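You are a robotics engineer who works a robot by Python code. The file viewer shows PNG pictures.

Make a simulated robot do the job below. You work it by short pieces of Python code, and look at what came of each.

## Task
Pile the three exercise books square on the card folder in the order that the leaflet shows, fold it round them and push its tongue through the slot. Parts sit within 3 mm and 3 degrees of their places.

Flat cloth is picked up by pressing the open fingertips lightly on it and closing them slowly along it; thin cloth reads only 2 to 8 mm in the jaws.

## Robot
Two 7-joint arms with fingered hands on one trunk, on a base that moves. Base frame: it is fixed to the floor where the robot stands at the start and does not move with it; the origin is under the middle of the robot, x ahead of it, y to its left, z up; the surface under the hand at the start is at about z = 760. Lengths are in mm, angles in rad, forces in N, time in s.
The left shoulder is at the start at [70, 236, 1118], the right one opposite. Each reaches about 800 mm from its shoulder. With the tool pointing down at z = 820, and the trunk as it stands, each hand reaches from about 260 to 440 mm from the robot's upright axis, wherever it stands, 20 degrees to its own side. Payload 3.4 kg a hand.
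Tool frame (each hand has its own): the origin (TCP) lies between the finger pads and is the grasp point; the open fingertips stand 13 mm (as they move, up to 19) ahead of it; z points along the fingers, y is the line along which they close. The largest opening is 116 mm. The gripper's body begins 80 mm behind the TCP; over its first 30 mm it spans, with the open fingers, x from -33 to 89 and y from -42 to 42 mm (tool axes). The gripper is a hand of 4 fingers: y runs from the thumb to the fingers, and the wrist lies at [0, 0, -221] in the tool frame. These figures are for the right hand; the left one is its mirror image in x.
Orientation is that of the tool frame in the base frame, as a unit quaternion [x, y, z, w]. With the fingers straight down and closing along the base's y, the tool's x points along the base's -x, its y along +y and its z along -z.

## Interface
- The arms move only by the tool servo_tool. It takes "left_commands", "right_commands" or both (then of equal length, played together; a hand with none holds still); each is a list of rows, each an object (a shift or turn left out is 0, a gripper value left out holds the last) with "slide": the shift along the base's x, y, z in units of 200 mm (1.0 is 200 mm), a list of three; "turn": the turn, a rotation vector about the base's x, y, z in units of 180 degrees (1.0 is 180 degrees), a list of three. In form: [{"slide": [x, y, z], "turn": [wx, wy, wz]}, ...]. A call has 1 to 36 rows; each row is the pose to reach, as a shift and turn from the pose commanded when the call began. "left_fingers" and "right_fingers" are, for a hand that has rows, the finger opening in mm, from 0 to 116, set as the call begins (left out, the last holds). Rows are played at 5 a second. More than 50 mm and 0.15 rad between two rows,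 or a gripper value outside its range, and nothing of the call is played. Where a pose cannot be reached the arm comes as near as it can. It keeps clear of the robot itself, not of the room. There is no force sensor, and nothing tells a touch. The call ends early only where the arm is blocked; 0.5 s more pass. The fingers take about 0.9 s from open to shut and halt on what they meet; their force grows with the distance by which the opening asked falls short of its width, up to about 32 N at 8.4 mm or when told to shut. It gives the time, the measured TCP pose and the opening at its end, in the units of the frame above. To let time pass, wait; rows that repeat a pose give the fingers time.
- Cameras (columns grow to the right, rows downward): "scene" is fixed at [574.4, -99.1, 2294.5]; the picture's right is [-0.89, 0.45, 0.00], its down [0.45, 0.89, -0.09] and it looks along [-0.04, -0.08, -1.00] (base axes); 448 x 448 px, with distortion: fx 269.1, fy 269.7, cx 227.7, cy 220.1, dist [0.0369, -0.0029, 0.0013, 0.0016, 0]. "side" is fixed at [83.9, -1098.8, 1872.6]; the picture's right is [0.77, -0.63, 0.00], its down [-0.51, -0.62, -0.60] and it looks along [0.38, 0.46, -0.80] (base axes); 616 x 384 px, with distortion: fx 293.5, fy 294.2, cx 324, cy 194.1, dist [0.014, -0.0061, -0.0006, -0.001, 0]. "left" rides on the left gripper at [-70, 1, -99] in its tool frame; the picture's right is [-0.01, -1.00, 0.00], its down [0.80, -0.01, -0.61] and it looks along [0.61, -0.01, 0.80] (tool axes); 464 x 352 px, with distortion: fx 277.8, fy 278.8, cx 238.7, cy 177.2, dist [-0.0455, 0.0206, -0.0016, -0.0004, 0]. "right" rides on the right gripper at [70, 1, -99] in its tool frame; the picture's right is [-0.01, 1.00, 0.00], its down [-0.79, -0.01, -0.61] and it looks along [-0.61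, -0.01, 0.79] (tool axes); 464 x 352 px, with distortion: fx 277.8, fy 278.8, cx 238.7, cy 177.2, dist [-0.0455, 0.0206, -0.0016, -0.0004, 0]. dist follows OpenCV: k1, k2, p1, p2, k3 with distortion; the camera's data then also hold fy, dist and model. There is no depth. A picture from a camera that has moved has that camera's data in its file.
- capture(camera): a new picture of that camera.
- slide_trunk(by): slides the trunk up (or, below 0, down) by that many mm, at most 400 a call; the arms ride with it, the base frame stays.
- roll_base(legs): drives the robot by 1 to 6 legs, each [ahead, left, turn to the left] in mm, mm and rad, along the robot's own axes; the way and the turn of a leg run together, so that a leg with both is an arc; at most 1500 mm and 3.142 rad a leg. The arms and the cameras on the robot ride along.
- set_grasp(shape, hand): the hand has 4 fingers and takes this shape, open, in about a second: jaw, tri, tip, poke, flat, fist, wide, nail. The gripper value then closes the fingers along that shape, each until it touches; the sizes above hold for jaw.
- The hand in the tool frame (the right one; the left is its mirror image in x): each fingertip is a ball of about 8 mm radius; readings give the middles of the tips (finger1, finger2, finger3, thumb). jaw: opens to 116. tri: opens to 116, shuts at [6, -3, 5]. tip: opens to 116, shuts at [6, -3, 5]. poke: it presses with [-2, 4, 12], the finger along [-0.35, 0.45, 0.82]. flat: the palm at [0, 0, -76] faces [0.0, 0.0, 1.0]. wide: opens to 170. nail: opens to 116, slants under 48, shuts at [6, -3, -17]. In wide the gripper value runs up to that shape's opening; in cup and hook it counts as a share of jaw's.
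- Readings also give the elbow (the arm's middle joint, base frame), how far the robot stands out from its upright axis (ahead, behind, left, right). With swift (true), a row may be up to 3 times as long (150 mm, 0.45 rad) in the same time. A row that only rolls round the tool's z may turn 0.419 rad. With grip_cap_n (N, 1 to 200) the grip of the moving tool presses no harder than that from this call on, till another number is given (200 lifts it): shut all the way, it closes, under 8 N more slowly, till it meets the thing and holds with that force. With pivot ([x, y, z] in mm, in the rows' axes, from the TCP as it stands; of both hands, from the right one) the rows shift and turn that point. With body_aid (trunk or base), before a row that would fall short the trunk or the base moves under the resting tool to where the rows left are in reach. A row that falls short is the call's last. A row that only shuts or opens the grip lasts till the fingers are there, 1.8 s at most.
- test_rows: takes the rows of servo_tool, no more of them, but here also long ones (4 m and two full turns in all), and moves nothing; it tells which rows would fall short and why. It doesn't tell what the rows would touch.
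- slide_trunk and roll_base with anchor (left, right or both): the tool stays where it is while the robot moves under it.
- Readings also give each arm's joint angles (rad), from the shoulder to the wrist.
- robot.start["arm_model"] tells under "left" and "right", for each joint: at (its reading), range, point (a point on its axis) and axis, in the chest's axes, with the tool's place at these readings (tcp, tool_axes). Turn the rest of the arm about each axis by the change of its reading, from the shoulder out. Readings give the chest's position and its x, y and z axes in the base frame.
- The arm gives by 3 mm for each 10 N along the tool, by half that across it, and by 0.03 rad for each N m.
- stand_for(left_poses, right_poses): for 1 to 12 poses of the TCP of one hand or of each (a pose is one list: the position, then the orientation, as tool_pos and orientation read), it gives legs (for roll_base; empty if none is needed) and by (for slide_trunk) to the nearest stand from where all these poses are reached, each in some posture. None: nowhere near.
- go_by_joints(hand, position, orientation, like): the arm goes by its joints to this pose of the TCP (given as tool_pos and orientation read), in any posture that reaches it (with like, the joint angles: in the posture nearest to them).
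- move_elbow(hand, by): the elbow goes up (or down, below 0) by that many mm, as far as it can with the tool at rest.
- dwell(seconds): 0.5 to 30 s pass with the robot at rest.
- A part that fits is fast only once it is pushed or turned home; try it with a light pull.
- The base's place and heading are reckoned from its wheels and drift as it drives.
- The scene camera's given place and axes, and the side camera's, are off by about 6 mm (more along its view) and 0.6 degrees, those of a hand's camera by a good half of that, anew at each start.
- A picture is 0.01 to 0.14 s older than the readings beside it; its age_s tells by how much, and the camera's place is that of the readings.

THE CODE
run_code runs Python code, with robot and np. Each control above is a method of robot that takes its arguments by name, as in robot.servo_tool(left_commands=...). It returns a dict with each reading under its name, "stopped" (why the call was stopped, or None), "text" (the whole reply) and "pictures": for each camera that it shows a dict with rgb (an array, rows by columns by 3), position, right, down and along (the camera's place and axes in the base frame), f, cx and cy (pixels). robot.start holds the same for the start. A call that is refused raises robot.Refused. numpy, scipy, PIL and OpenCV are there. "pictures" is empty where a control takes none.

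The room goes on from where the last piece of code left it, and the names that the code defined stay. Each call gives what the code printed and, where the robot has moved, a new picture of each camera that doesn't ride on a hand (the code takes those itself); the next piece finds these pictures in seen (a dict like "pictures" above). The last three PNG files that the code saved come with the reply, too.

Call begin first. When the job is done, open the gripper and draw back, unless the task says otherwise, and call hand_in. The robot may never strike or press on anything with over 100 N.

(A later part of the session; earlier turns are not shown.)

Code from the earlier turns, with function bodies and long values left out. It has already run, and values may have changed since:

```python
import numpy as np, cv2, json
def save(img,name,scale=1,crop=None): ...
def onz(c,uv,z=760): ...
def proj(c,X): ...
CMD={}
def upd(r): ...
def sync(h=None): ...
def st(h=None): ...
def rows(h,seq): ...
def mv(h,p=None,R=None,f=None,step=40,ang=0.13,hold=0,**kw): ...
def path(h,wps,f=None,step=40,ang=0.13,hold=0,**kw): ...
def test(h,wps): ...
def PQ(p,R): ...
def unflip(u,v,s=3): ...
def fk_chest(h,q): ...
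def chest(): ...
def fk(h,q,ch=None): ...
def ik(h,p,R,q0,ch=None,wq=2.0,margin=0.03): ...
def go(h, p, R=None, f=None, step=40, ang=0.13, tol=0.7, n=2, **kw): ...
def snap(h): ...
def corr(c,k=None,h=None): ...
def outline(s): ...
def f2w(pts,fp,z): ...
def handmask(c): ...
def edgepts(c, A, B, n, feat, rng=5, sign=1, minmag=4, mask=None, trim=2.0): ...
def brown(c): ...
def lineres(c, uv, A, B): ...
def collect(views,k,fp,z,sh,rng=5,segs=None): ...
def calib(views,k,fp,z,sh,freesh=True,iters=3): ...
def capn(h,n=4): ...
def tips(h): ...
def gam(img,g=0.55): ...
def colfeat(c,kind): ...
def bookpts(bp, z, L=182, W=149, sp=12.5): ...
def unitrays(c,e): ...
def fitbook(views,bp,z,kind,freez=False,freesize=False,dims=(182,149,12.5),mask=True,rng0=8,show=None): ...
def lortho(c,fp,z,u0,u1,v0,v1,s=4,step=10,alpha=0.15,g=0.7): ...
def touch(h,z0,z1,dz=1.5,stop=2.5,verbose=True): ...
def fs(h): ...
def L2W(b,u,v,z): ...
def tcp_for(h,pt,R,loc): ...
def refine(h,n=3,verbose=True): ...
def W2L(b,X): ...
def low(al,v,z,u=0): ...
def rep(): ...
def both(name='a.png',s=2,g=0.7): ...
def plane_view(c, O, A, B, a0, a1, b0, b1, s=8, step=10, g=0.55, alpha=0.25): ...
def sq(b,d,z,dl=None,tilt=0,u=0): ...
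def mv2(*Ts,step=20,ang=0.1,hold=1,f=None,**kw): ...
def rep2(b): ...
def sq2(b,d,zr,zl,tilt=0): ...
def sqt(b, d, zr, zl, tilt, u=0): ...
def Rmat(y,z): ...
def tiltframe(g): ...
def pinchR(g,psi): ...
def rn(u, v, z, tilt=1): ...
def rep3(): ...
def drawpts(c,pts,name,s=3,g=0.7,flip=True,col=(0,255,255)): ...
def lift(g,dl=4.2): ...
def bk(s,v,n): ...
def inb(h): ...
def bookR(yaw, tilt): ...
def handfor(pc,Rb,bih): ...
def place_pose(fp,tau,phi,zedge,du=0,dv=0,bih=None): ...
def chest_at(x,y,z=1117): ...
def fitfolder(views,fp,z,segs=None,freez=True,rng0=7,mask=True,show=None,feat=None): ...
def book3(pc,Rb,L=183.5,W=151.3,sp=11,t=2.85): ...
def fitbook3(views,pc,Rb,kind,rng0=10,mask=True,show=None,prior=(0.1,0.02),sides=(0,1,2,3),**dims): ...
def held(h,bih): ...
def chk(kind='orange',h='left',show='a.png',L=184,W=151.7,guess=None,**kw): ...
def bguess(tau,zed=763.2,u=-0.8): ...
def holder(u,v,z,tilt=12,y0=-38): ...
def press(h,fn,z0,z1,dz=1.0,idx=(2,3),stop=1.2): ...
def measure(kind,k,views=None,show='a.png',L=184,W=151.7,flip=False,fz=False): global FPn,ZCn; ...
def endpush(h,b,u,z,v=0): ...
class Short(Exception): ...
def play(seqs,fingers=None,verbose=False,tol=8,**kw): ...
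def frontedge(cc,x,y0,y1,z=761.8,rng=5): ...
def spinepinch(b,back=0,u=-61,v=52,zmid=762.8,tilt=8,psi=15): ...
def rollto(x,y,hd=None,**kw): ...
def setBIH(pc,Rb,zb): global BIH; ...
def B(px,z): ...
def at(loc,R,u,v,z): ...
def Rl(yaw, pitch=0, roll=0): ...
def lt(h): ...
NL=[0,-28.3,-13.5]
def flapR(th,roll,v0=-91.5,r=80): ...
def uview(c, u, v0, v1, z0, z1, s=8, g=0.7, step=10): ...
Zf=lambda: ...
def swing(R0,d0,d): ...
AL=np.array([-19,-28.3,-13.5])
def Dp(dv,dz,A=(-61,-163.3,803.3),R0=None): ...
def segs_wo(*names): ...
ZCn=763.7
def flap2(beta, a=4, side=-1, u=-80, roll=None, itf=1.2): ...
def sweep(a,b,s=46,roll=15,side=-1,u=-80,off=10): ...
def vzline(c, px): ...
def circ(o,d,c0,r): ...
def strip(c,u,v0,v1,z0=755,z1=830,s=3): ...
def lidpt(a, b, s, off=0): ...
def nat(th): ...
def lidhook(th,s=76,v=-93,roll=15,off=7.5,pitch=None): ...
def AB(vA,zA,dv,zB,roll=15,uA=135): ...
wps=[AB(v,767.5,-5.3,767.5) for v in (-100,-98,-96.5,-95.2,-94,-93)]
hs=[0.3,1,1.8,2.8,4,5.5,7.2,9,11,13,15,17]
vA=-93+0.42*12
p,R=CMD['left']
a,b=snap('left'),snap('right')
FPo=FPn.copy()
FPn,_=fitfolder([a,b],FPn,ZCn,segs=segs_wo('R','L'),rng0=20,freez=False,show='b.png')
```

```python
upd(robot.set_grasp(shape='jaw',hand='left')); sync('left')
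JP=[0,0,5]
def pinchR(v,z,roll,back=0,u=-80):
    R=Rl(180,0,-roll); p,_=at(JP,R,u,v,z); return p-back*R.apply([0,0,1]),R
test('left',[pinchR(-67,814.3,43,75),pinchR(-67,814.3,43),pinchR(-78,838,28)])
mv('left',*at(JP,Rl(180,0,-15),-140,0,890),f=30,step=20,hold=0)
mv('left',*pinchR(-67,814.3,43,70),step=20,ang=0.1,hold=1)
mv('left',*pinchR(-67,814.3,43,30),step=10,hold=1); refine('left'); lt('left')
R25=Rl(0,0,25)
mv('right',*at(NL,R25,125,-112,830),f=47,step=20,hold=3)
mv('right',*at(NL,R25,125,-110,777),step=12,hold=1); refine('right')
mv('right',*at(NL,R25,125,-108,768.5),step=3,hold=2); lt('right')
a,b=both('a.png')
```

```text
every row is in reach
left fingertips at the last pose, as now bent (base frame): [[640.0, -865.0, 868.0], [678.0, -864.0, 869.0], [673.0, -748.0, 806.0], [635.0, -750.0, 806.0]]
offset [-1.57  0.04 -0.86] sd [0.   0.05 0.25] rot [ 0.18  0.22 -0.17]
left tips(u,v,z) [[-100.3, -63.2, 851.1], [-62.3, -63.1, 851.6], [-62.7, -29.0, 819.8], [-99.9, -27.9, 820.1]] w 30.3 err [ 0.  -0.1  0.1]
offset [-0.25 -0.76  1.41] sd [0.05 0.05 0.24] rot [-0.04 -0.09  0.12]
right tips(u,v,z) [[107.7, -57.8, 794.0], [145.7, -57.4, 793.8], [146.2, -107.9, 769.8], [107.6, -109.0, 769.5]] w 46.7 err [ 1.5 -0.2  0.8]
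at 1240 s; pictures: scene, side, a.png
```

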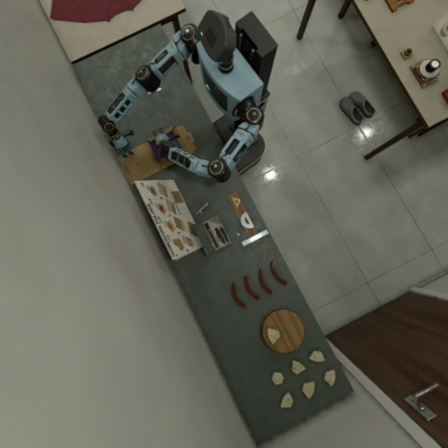

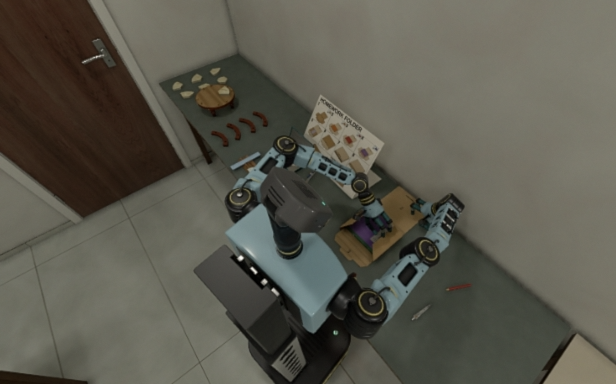

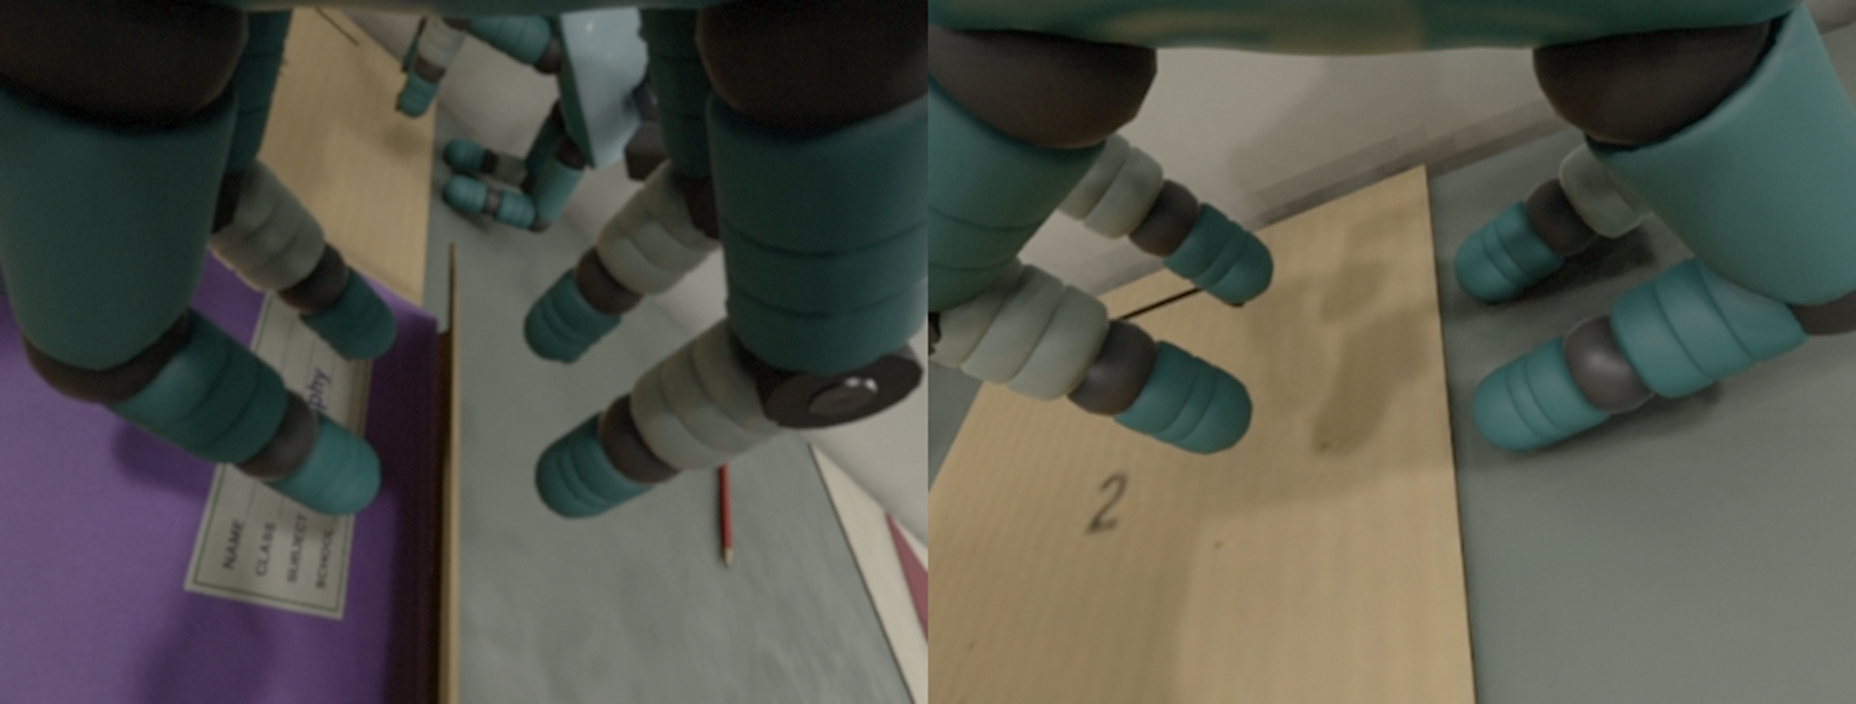

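```python
import inspect
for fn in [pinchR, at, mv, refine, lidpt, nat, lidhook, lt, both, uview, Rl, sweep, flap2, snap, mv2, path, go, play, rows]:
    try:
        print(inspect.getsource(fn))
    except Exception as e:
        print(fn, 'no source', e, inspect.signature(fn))
st()
lt('left'); lt('right')
both('now')
```

```text
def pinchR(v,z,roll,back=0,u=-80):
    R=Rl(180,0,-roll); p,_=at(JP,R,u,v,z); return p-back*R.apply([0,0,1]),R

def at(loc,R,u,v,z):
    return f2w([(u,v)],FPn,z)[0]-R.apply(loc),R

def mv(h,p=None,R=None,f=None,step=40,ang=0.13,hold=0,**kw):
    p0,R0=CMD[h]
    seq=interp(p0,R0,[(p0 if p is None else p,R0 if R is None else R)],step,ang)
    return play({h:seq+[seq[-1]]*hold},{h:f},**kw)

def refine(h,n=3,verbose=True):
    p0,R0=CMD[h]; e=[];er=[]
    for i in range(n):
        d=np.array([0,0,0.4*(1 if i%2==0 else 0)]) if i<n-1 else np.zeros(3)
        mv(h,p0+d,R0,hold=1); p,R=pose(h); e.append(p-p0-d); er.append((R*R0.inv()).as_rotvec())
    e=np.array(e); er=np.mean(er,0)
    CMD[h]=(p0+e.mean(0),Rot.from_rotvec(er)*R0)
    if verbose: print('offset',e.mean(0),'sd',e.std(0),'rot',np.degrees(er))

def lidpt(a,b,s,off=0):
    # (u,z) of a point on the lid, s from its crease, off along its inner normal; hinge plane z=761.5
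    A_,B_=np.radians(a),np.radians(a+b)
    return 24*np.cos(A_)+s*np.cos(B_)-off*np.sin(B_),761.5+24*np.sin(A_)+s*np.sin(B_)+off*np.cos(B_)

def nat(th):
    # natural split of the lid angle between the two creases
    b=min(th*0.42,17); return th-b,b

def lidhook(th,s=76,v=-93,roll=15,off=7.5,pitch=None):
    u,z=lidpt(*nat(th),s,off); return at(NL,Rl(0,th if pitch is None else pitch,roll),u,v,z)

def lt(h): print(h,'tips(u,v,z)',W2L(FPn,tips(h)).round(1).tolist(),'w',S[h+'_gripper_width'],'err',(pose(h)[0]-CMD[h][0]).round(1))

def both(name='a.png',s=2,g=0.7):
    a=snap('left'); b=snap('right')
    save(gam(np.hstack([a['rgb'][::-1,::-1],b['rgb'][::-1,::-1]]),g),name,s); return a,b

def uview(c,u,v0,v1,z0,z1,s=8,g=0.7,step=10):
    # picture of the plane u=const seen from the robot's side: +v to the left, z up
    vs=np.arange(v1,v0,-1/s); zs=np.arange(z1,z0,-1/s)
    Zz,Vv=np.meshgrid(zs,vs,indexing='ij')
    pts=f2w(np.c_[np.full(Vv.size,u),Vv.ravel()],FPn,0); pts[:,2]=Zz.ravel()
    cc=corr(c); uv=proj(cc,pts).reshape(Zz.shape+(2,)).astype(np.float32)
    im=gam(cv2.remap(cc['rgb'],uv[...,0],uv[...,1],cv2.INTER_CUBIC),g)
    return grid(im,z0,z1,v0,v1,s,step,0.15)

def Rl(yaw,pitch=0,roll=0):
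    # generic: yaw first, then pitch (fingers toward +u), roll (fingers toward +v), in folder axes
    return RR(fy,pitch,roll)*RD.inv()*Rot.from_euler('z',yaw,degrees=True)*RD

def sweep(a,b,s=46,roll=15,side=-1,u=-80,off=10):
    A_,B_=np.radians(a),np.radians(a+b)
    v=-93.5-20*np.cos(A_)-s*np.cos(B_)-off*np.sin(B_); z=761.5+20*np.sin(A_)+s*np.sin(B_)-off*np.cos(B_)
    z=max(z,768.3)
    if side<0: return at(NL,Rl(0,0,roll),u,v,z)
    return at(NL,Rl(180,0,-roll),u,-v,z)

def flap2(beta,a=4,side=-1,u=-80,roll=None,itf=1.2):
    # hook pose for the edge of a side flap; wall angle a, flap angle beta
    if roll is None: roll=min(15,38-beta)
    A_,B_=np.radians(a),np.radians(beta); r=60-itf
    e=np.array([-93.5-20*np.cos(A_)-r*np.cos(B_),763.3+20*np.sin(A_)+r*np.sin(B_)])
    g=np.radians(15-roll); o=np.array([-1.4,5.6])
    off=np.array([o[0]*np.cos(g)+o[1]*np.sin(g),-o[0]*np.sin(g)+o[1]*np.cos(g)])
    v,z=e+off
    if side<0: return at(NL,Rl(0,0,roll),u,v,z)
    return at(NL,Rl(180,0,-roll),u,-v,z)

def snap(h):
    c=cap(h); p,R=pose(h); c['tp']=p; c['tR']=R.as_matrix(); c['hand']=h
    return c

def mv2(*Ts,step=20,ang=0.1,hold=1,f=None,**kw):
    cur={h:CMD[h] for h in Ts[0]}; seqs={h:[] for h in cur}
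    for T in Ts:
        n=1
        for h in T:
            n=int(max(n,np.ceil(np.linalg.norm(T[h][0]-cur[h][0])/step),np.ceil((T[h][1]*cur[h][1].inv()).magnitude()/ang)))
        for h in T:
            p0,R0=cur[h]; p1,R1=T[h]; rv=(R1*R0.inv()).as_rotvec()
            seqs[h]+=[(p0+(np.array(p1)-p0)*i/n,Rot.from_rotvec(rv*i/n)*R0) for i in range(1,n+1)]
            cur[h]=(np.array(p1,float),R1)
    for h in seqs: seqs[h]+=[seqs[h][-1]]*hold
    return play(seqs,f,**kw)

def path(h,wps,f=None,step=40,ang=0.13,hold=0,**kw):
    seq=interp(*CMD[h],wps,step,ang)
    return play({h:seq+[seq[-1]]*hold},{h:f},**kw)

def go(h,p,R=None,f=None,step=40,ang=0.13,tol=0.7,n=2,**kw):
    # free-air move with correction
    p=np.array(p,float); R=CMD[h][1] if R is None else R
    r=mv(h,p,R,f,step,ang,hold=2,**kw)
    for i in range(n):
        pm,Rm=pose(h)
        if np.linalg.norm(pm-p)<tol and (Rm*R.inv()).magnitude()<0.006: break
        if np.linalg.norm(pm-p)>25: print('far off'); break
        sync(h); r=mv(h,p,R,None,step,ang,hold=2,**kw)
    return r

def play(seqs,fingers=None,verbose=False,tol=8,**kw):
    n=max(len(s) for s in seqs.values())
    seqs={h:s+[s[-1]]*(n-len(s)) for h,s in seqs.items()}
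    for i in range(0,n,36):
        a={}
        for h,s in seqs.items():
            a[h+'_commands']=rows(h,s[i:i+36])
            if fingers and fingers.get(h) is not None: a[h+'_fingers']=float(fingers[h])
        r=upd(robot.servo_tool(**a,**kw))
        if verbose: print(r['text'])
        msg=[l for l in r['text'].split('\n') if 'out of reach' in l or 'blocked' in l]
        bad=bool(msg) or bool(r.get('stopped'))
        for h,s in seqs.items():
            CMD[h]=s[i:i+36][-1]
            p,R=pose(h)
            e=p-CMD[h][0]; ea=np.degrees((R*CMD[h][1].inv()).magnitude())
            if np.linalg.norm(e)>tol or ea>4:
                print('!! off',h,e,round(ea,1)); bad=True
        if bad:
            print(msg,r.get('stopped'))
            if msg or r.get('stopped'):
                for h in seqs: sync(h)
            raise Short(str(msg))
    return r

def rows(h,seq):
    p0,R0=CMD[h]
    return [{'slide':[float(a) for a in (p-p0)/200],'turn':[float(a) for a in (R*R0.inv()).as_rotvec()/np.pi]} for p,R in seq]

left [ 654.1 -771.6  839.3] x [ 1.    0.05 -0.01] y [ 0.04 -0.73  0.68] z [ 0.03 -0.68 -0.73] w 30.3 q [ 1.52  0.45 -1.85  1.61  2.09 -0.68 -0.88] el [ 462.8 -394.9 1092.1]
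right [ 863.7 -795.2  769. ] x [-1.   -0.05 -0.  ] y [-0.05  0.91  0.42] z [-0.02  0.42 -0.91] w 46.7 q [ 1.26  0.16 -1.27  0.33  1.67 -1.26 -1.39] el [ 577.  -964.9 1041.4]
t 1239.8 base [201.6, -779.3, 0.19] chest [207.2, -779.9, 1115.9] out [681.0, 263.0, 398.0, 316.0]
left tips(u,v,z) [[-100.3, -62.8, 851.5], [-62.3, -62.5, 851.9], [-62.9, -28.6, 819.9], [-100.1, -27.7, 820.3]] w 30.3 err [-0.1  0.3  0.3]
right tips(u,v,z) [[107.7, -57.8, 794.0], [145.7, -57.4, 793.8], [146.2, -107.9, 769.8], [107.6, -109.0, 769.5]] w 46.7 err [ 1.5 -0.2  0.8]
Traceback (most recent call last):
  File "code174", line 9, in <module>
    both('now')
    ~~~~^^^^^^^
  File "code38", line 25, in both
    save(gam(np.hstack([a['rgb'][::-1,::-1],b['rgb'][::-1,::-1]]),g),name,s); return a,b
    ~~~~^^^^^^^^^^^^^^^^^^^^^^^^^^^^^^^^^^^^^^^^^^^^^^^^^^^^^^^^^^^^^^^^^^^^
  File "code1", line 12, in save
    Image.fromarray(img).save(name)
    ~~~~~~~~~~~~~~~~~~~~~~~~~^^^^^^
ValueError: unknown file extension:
at 1240 s; pictures: none, as the robot has not moved
```

```python
a,b=both('a.png')
c=robot.capture(camera='scene')['pictures']['scene']; save(gam(c['rgb'],0.8),'b.png',2)
c=robot.capture(camera='side')['pictures']['side']; save(gam(c['rgb'],0.8),'c.png',2)
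```

```text
at 1240 s; pictures: a.png, b.png, c.png
```

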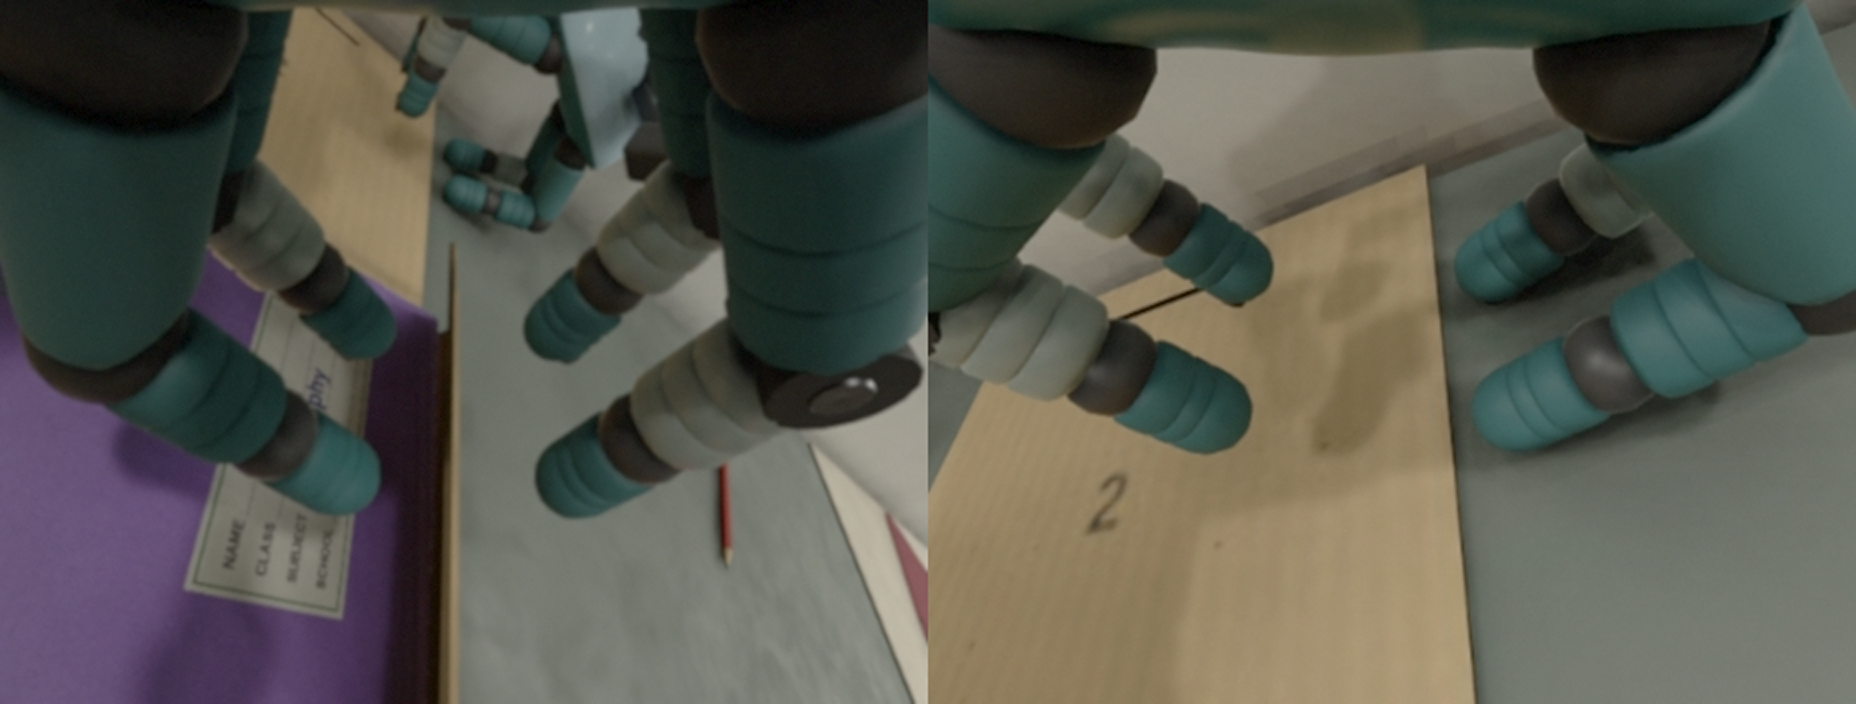

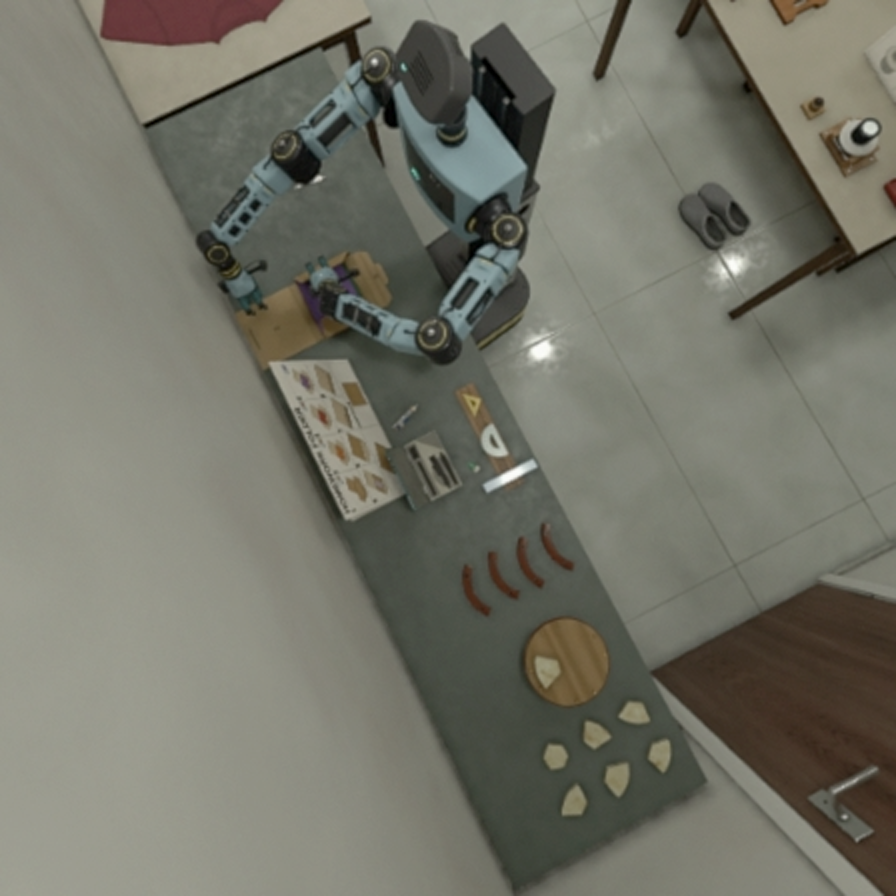

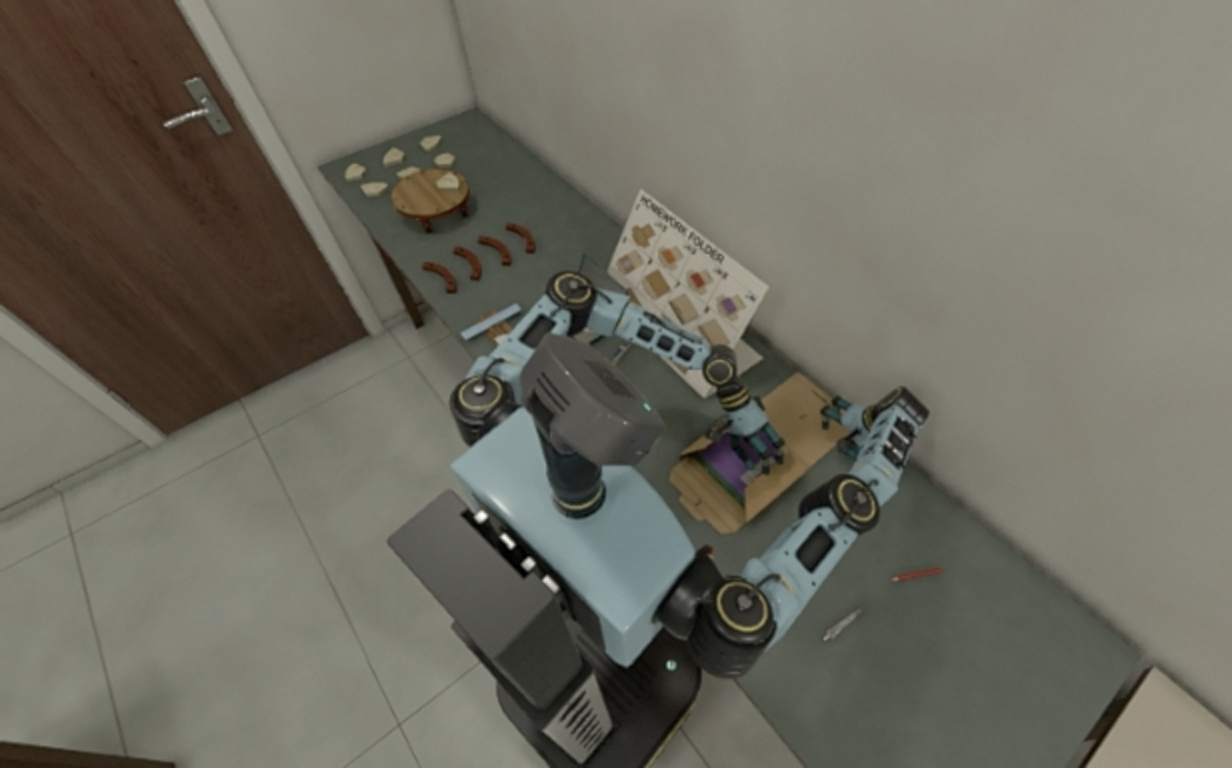

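```python
mv('left',*pinchR(-67,814.3,43),step=10,hold=2)
lt('left')
a=snap('left')
mv('left',f=0,hold=6,grip_cap_n=10)
lt('left')
b=snap('left')
save(gam(np.hstack([a['rgb'][::-1,::-1],b['rgb'][::-1,::-1]]),0.7),'a.png',2)
```

```text
left tips(u,v,z) [[-98.5, -84.2, 829.8], [-60.5, -84.1, 830.6], [-60.7, -50.3, 798.6], [-97.9, -49.2, 798.6]] w 30.3 err [ 0.3 -0.6 -0.2]
left tips(u,v,z) [[-99.2, -71.7, 818.9], [-61.2, -71.9, 818.7], [-60.5, -62.5, 810.4], [-99.2, -62.0, 810.9]] w 0.0 err [ 0.2 -0.7 -0.4]
at 1245 s; pictures: scene, side, a.png
```

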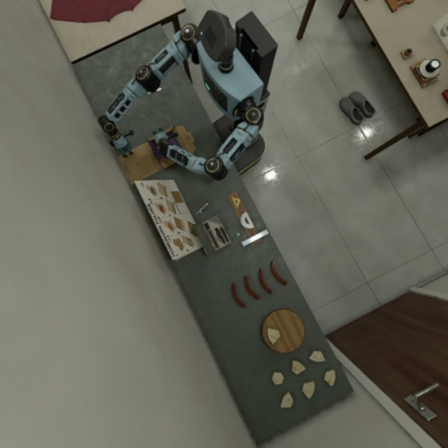

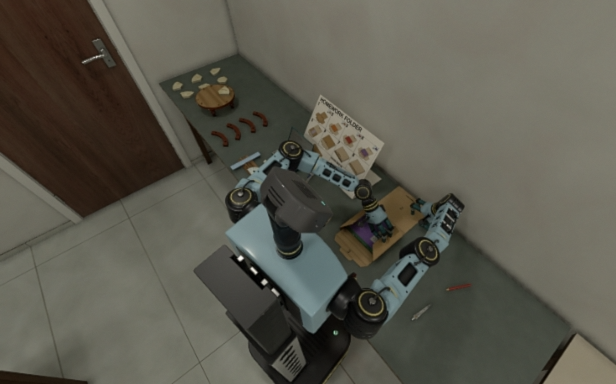

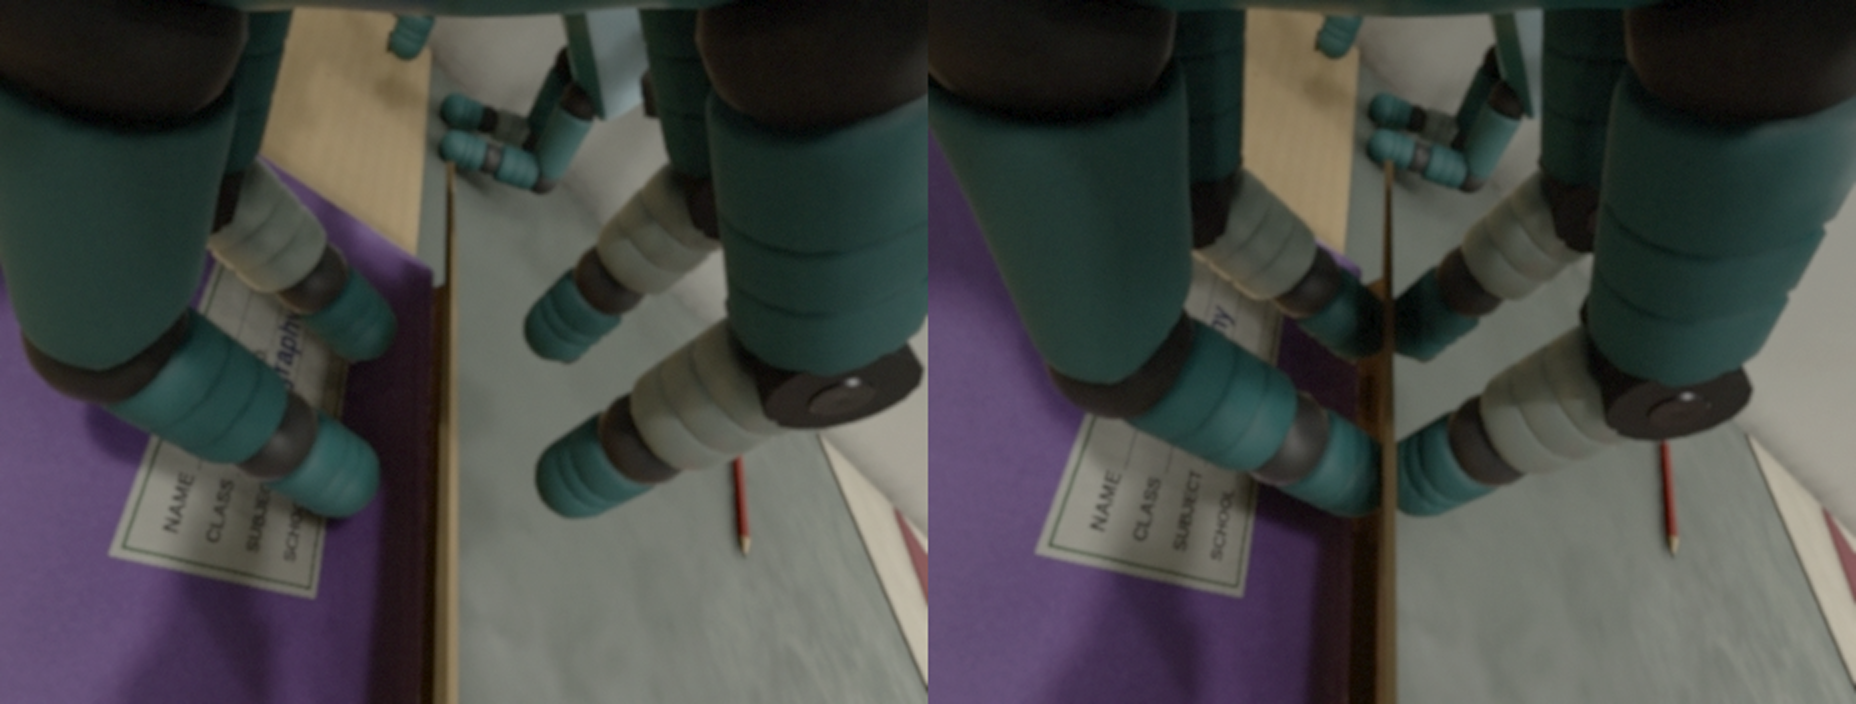

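```python
ims=[]
for (v,z,r) in [(-75,824,34),(-78,832,30),(-78,838,28)]:
    mv('left',*pinchR(v,z,r),step=3,ang=0.04,hold=2)
    lt('left')
    a=snap('left'); b=snap('right')
    ims.append(np.vstack([a['rgb'][::-1,::-1],b['rgb'][::-1,::-1]]))
save(gam(np.hstack(ims),0.7),'a.png',1.4)
save(gam(np.hstack([a['rgb'][::-1,::-1],b['rgb'][::-1,::-1]]),0.7),'b.png',2)
```

```text
left tips(u,v,z) [[-100.0, -80.5, 828.3], [-62.0, -80.7, 828.2], [-61.3, -70.2, 821.4], [-100.0, -69.6, 821.8]] w 0.1 err [-0.7 -0.8  0.1]
left tips(u,v,z) [[-99.3, -84.7, 835.7], [-60.7, -86.2, 835.5], [-60.7, -73.9, 829.3], [-99.4, -73.4, 830.0]] w 0.1 err [ 0.1 -1.7 -0.3]
left tips(u,v,z) [[-98.3, -84.1, 841.9], [-59.5, -83.3, 842.2], [-59.6, -73.0, 835.9], [-98.3, -72.6, 836.6]] w 0.1 err [ 1.1 -0.8  0.1]
at 1249 s; pictures: scene, side, a.png, b.png
```

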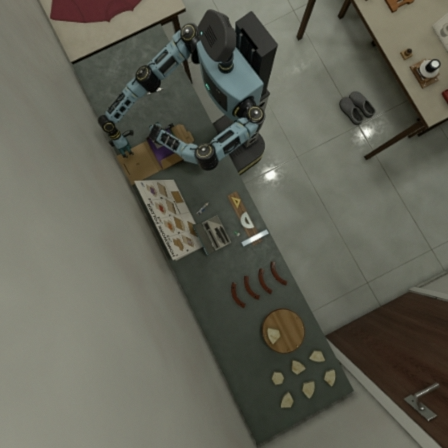

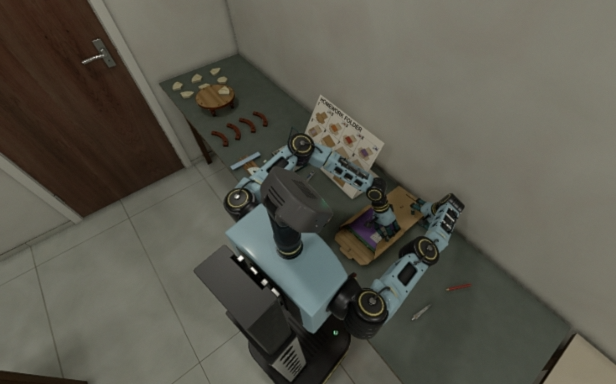

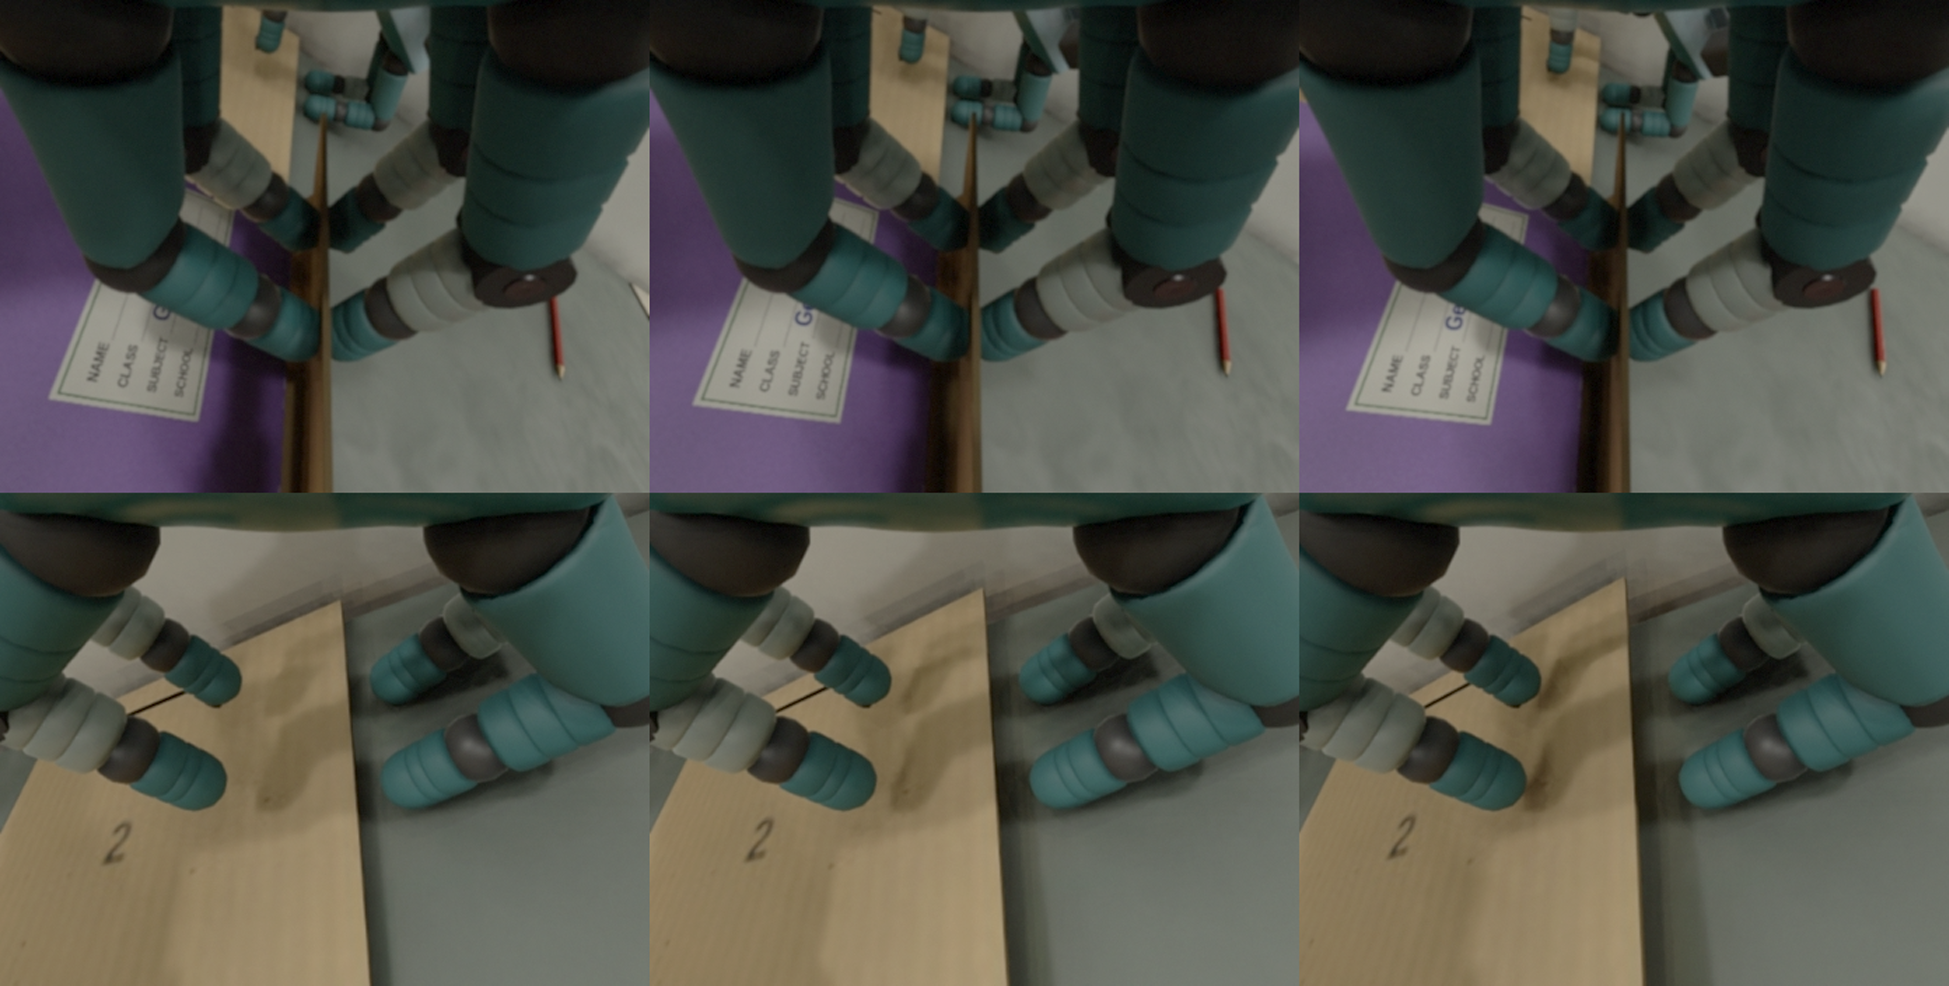

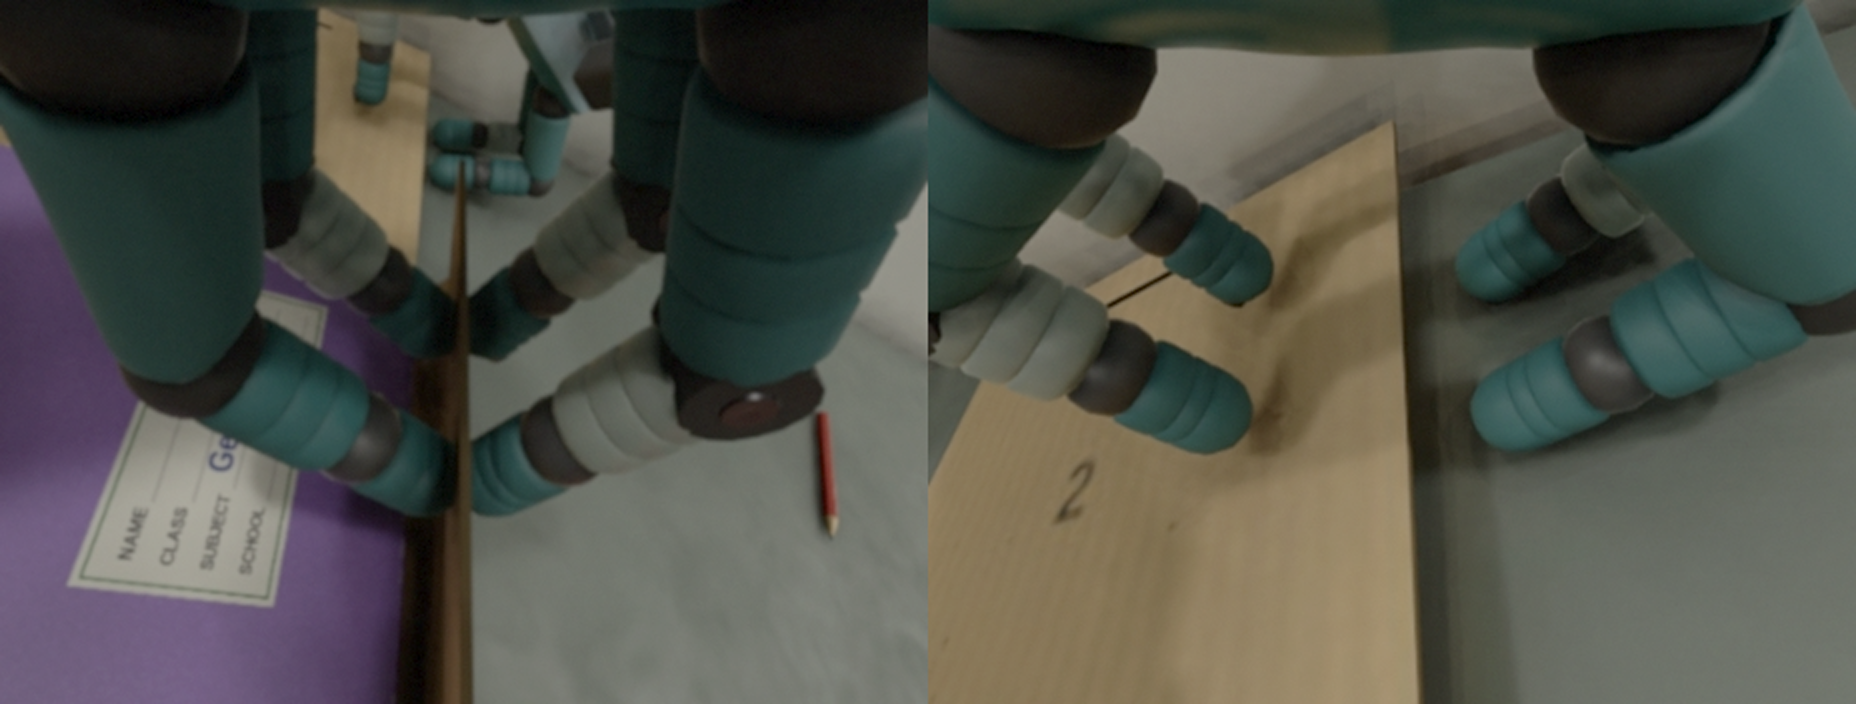

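```python
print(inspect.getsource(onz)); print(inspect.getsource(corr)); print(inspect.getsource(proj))
def ray(c,px,py,flip=True,s=1):
    cc=corr(c); H,W=c['rgb'].shape[:2]
    x=(px+0.5)/s-0.5; y=(py+0.5)/s-0.5
    if flip: x=W-1-x; y=H-1-y
    p0=np.array(onz(cc,[(x,y)],700.0)).reshape(3); o=np.array(cc['position'],float)
    d=p0-o; d/=np.linalg.norm(d)
    if d@np.array(cc['along'])<0: d=-d
    return o,d
def tri(*rs):
    A=sum(np.eye(3)-np.outer(d,d) for o,d in rs); b=sum((np.eye(3)-np.outer(d,d))@o for o,d in rs)
    p=np.linalg.solve(A,b); return p,[round(float(np.linalg.norm(np.cross(p-o,d))),1) for o,d in rs]
p,e=tri(ray(a,431,55,s=2),ray(b,1393-928,121,s=2)); print(W2L(FPn,p[None]),e)
save(np.hstack([uview(b,198.7,-130,-40,750,810,8),uview(a,198.7,-130,-40,750,810,8)]),'a.png',1)
```

```text
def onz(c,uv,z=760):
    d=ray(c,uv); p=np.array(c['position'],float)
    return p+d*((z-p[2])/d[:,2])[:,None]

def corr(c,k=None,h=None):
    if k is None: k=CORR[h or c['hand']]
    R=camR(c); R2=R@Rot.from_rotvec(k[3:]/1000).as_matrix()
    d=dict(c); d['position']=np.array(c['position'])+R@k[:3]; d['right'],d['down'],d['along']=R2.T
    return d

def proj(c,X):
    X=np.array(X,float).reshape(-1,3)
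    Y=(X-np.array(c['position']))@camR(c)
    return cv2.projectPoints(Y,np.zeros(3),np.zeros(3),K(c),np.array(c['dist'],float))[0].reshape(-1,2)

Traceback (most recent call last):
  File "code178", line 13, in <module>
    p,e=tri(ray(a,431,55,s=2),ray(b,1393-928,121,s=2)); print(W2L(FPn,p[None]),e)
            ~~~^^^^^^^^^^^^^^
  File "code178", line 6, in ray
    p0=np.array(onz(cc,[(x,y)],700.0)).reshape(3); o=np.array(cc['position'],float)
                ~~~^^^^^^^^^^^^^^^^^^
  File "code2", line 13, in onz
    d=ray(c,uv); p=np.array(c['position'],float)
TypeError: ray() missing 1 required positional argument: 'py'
at 1249 s; pictures: none, as the robot has not moved
```

```python
import linecache
L=linecache.getlines('code2')
exec(''.join(L[6:11])); exec(''.join(L[18:24]))
def fpx(c,px,py,s=2):
    H,W=c['rgb'].shape[:2]
    return (corr(c),(W-1-((px+0.5)/s-0.5),H-1-((py+0.5)/s-0.5)))
p,e=tri([fpx(a,431,55),fpx(b,1393-928,121)]); print(W2L(FPn,p[None]),e)
save(np.hstack([uview(b,198.7,-130,-40,750,810,8),uview(a,198.7,-130,-40,750,810,8)]),'a.png',1)
```

```text
[[195.01 -92.57 783.57]] [array([ 0.1, -0.7]), array([0.8, 1.2])]
at 1249 s; pictures: a.png
```

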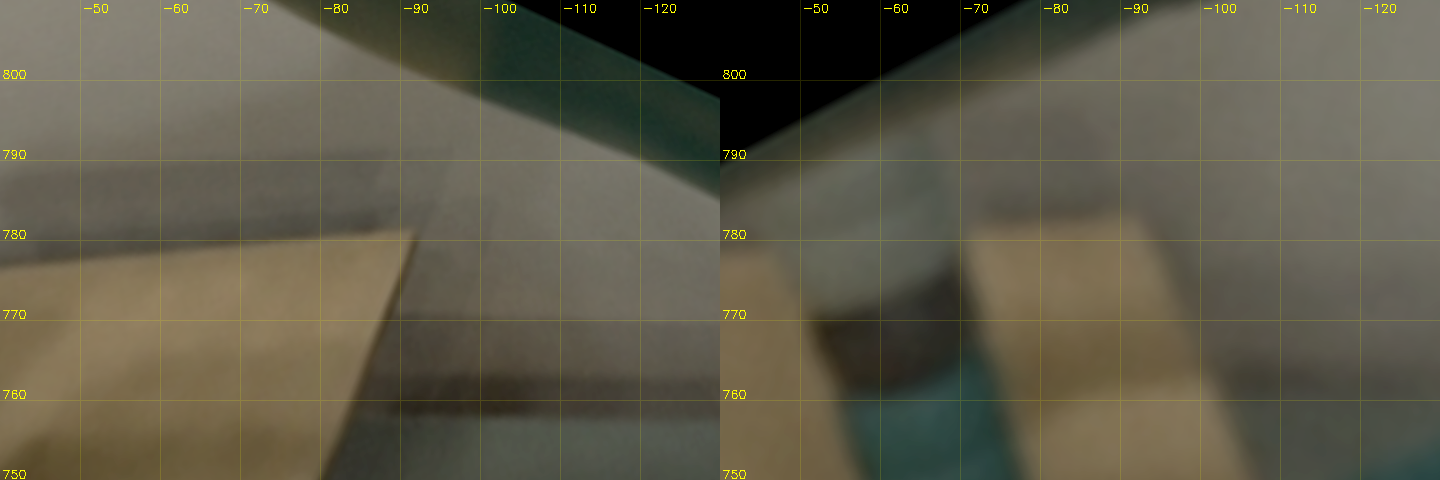

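```python
R28=Rl(0,0,28)
path('right',[at(NL,R28,125,-100,770),at(NL,R28,125,-80,770)],step=4,ang=0.04,hold=2)
lt('right'); a,b=both('a.png')
```

```text
right tips(u,v,z) [[107.4, -31.6, 797.2], [145.4, -31.4, 797.1], [145.6, -80.6, 770.5], [107.0, -81.3, 770.1]] w 46.7 err [ 1.1 -0.7 -0.1]
at 1251 s; pictures: scene, side, a.png
```

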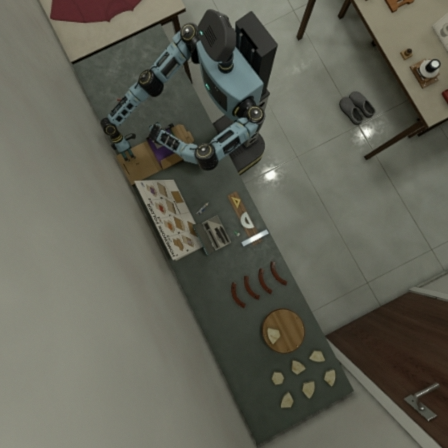

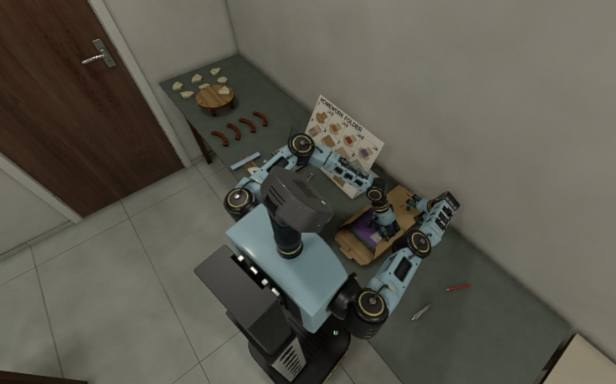

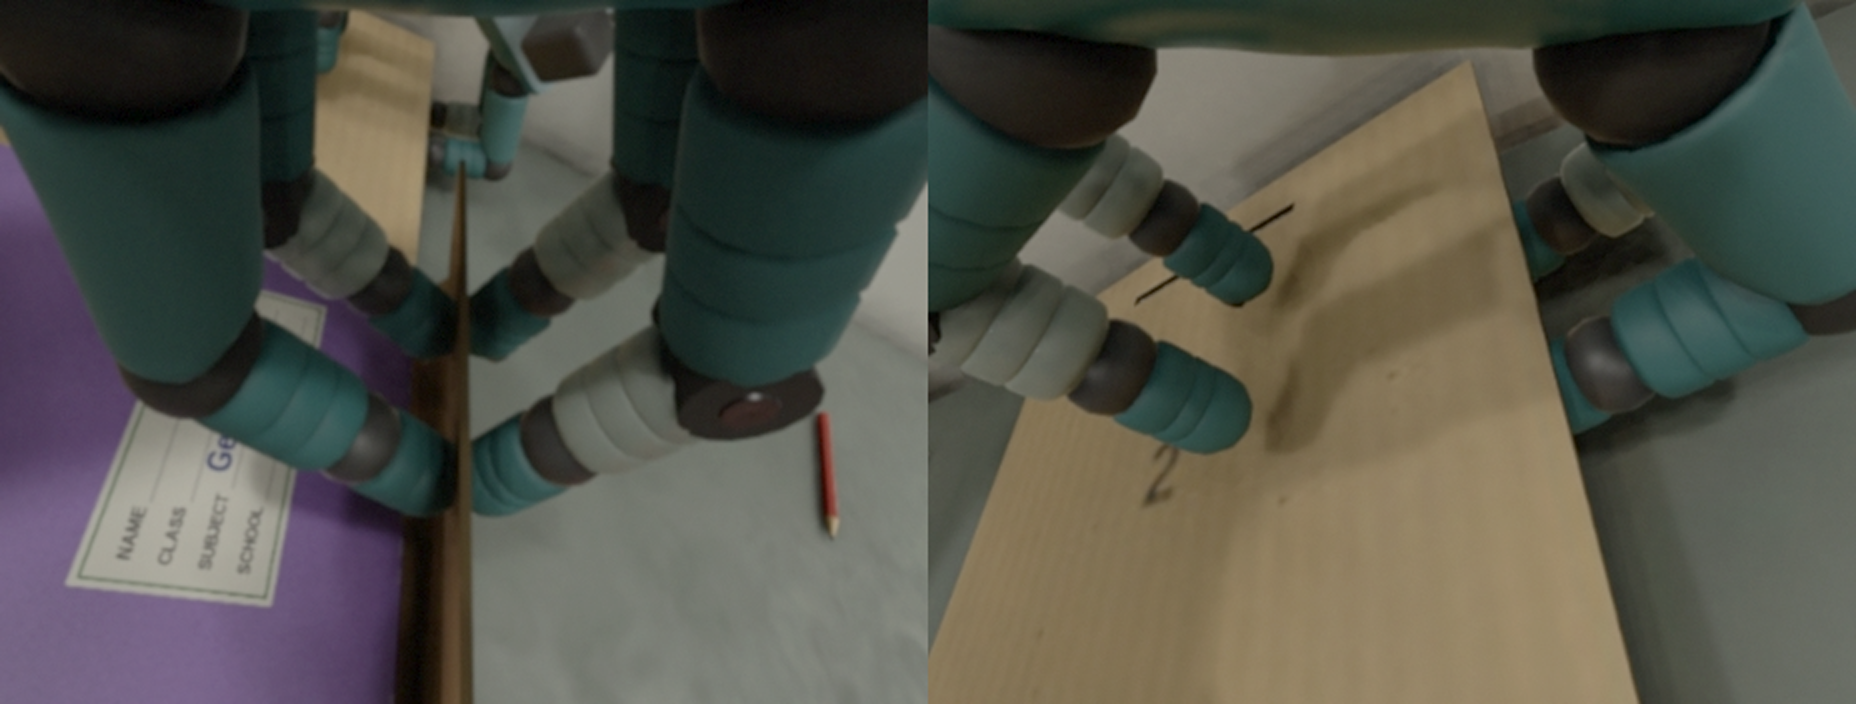

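```python
path('left',[pinchR(-78,832,30),pinchR(-75,824,34),pinchR(-69,816,41)],step=3,ang=0.04,hold=2)
mv('left',f=30,hold=4,grip_cap_n=200)
lt('left'); lt('right')
mv('left',*pinchR(-69,816,41,45),step=12,hold=1)
a,b=both('a.png')
```

```text
left tips(u,v,z) [[-98.3, -86.0, 831.7], [-61.2, -86.9, 832.3], [-60.8, -52.5, 801.8], [-97.6, -52.4, 801.6]] w 31.9 err [ 0.3 -1.1  0. ]
right tips(u,v,z) [[107.5, -31.3, 797.0], [145.5, -31.3, 797.1], [145.8, -80.3, 770.3], [106.9, -80.0, 770.7]] w 46.4 err [ 1.3 -0.4 -0.3]
at 1257 s; pictures: scene, side, a.png
```

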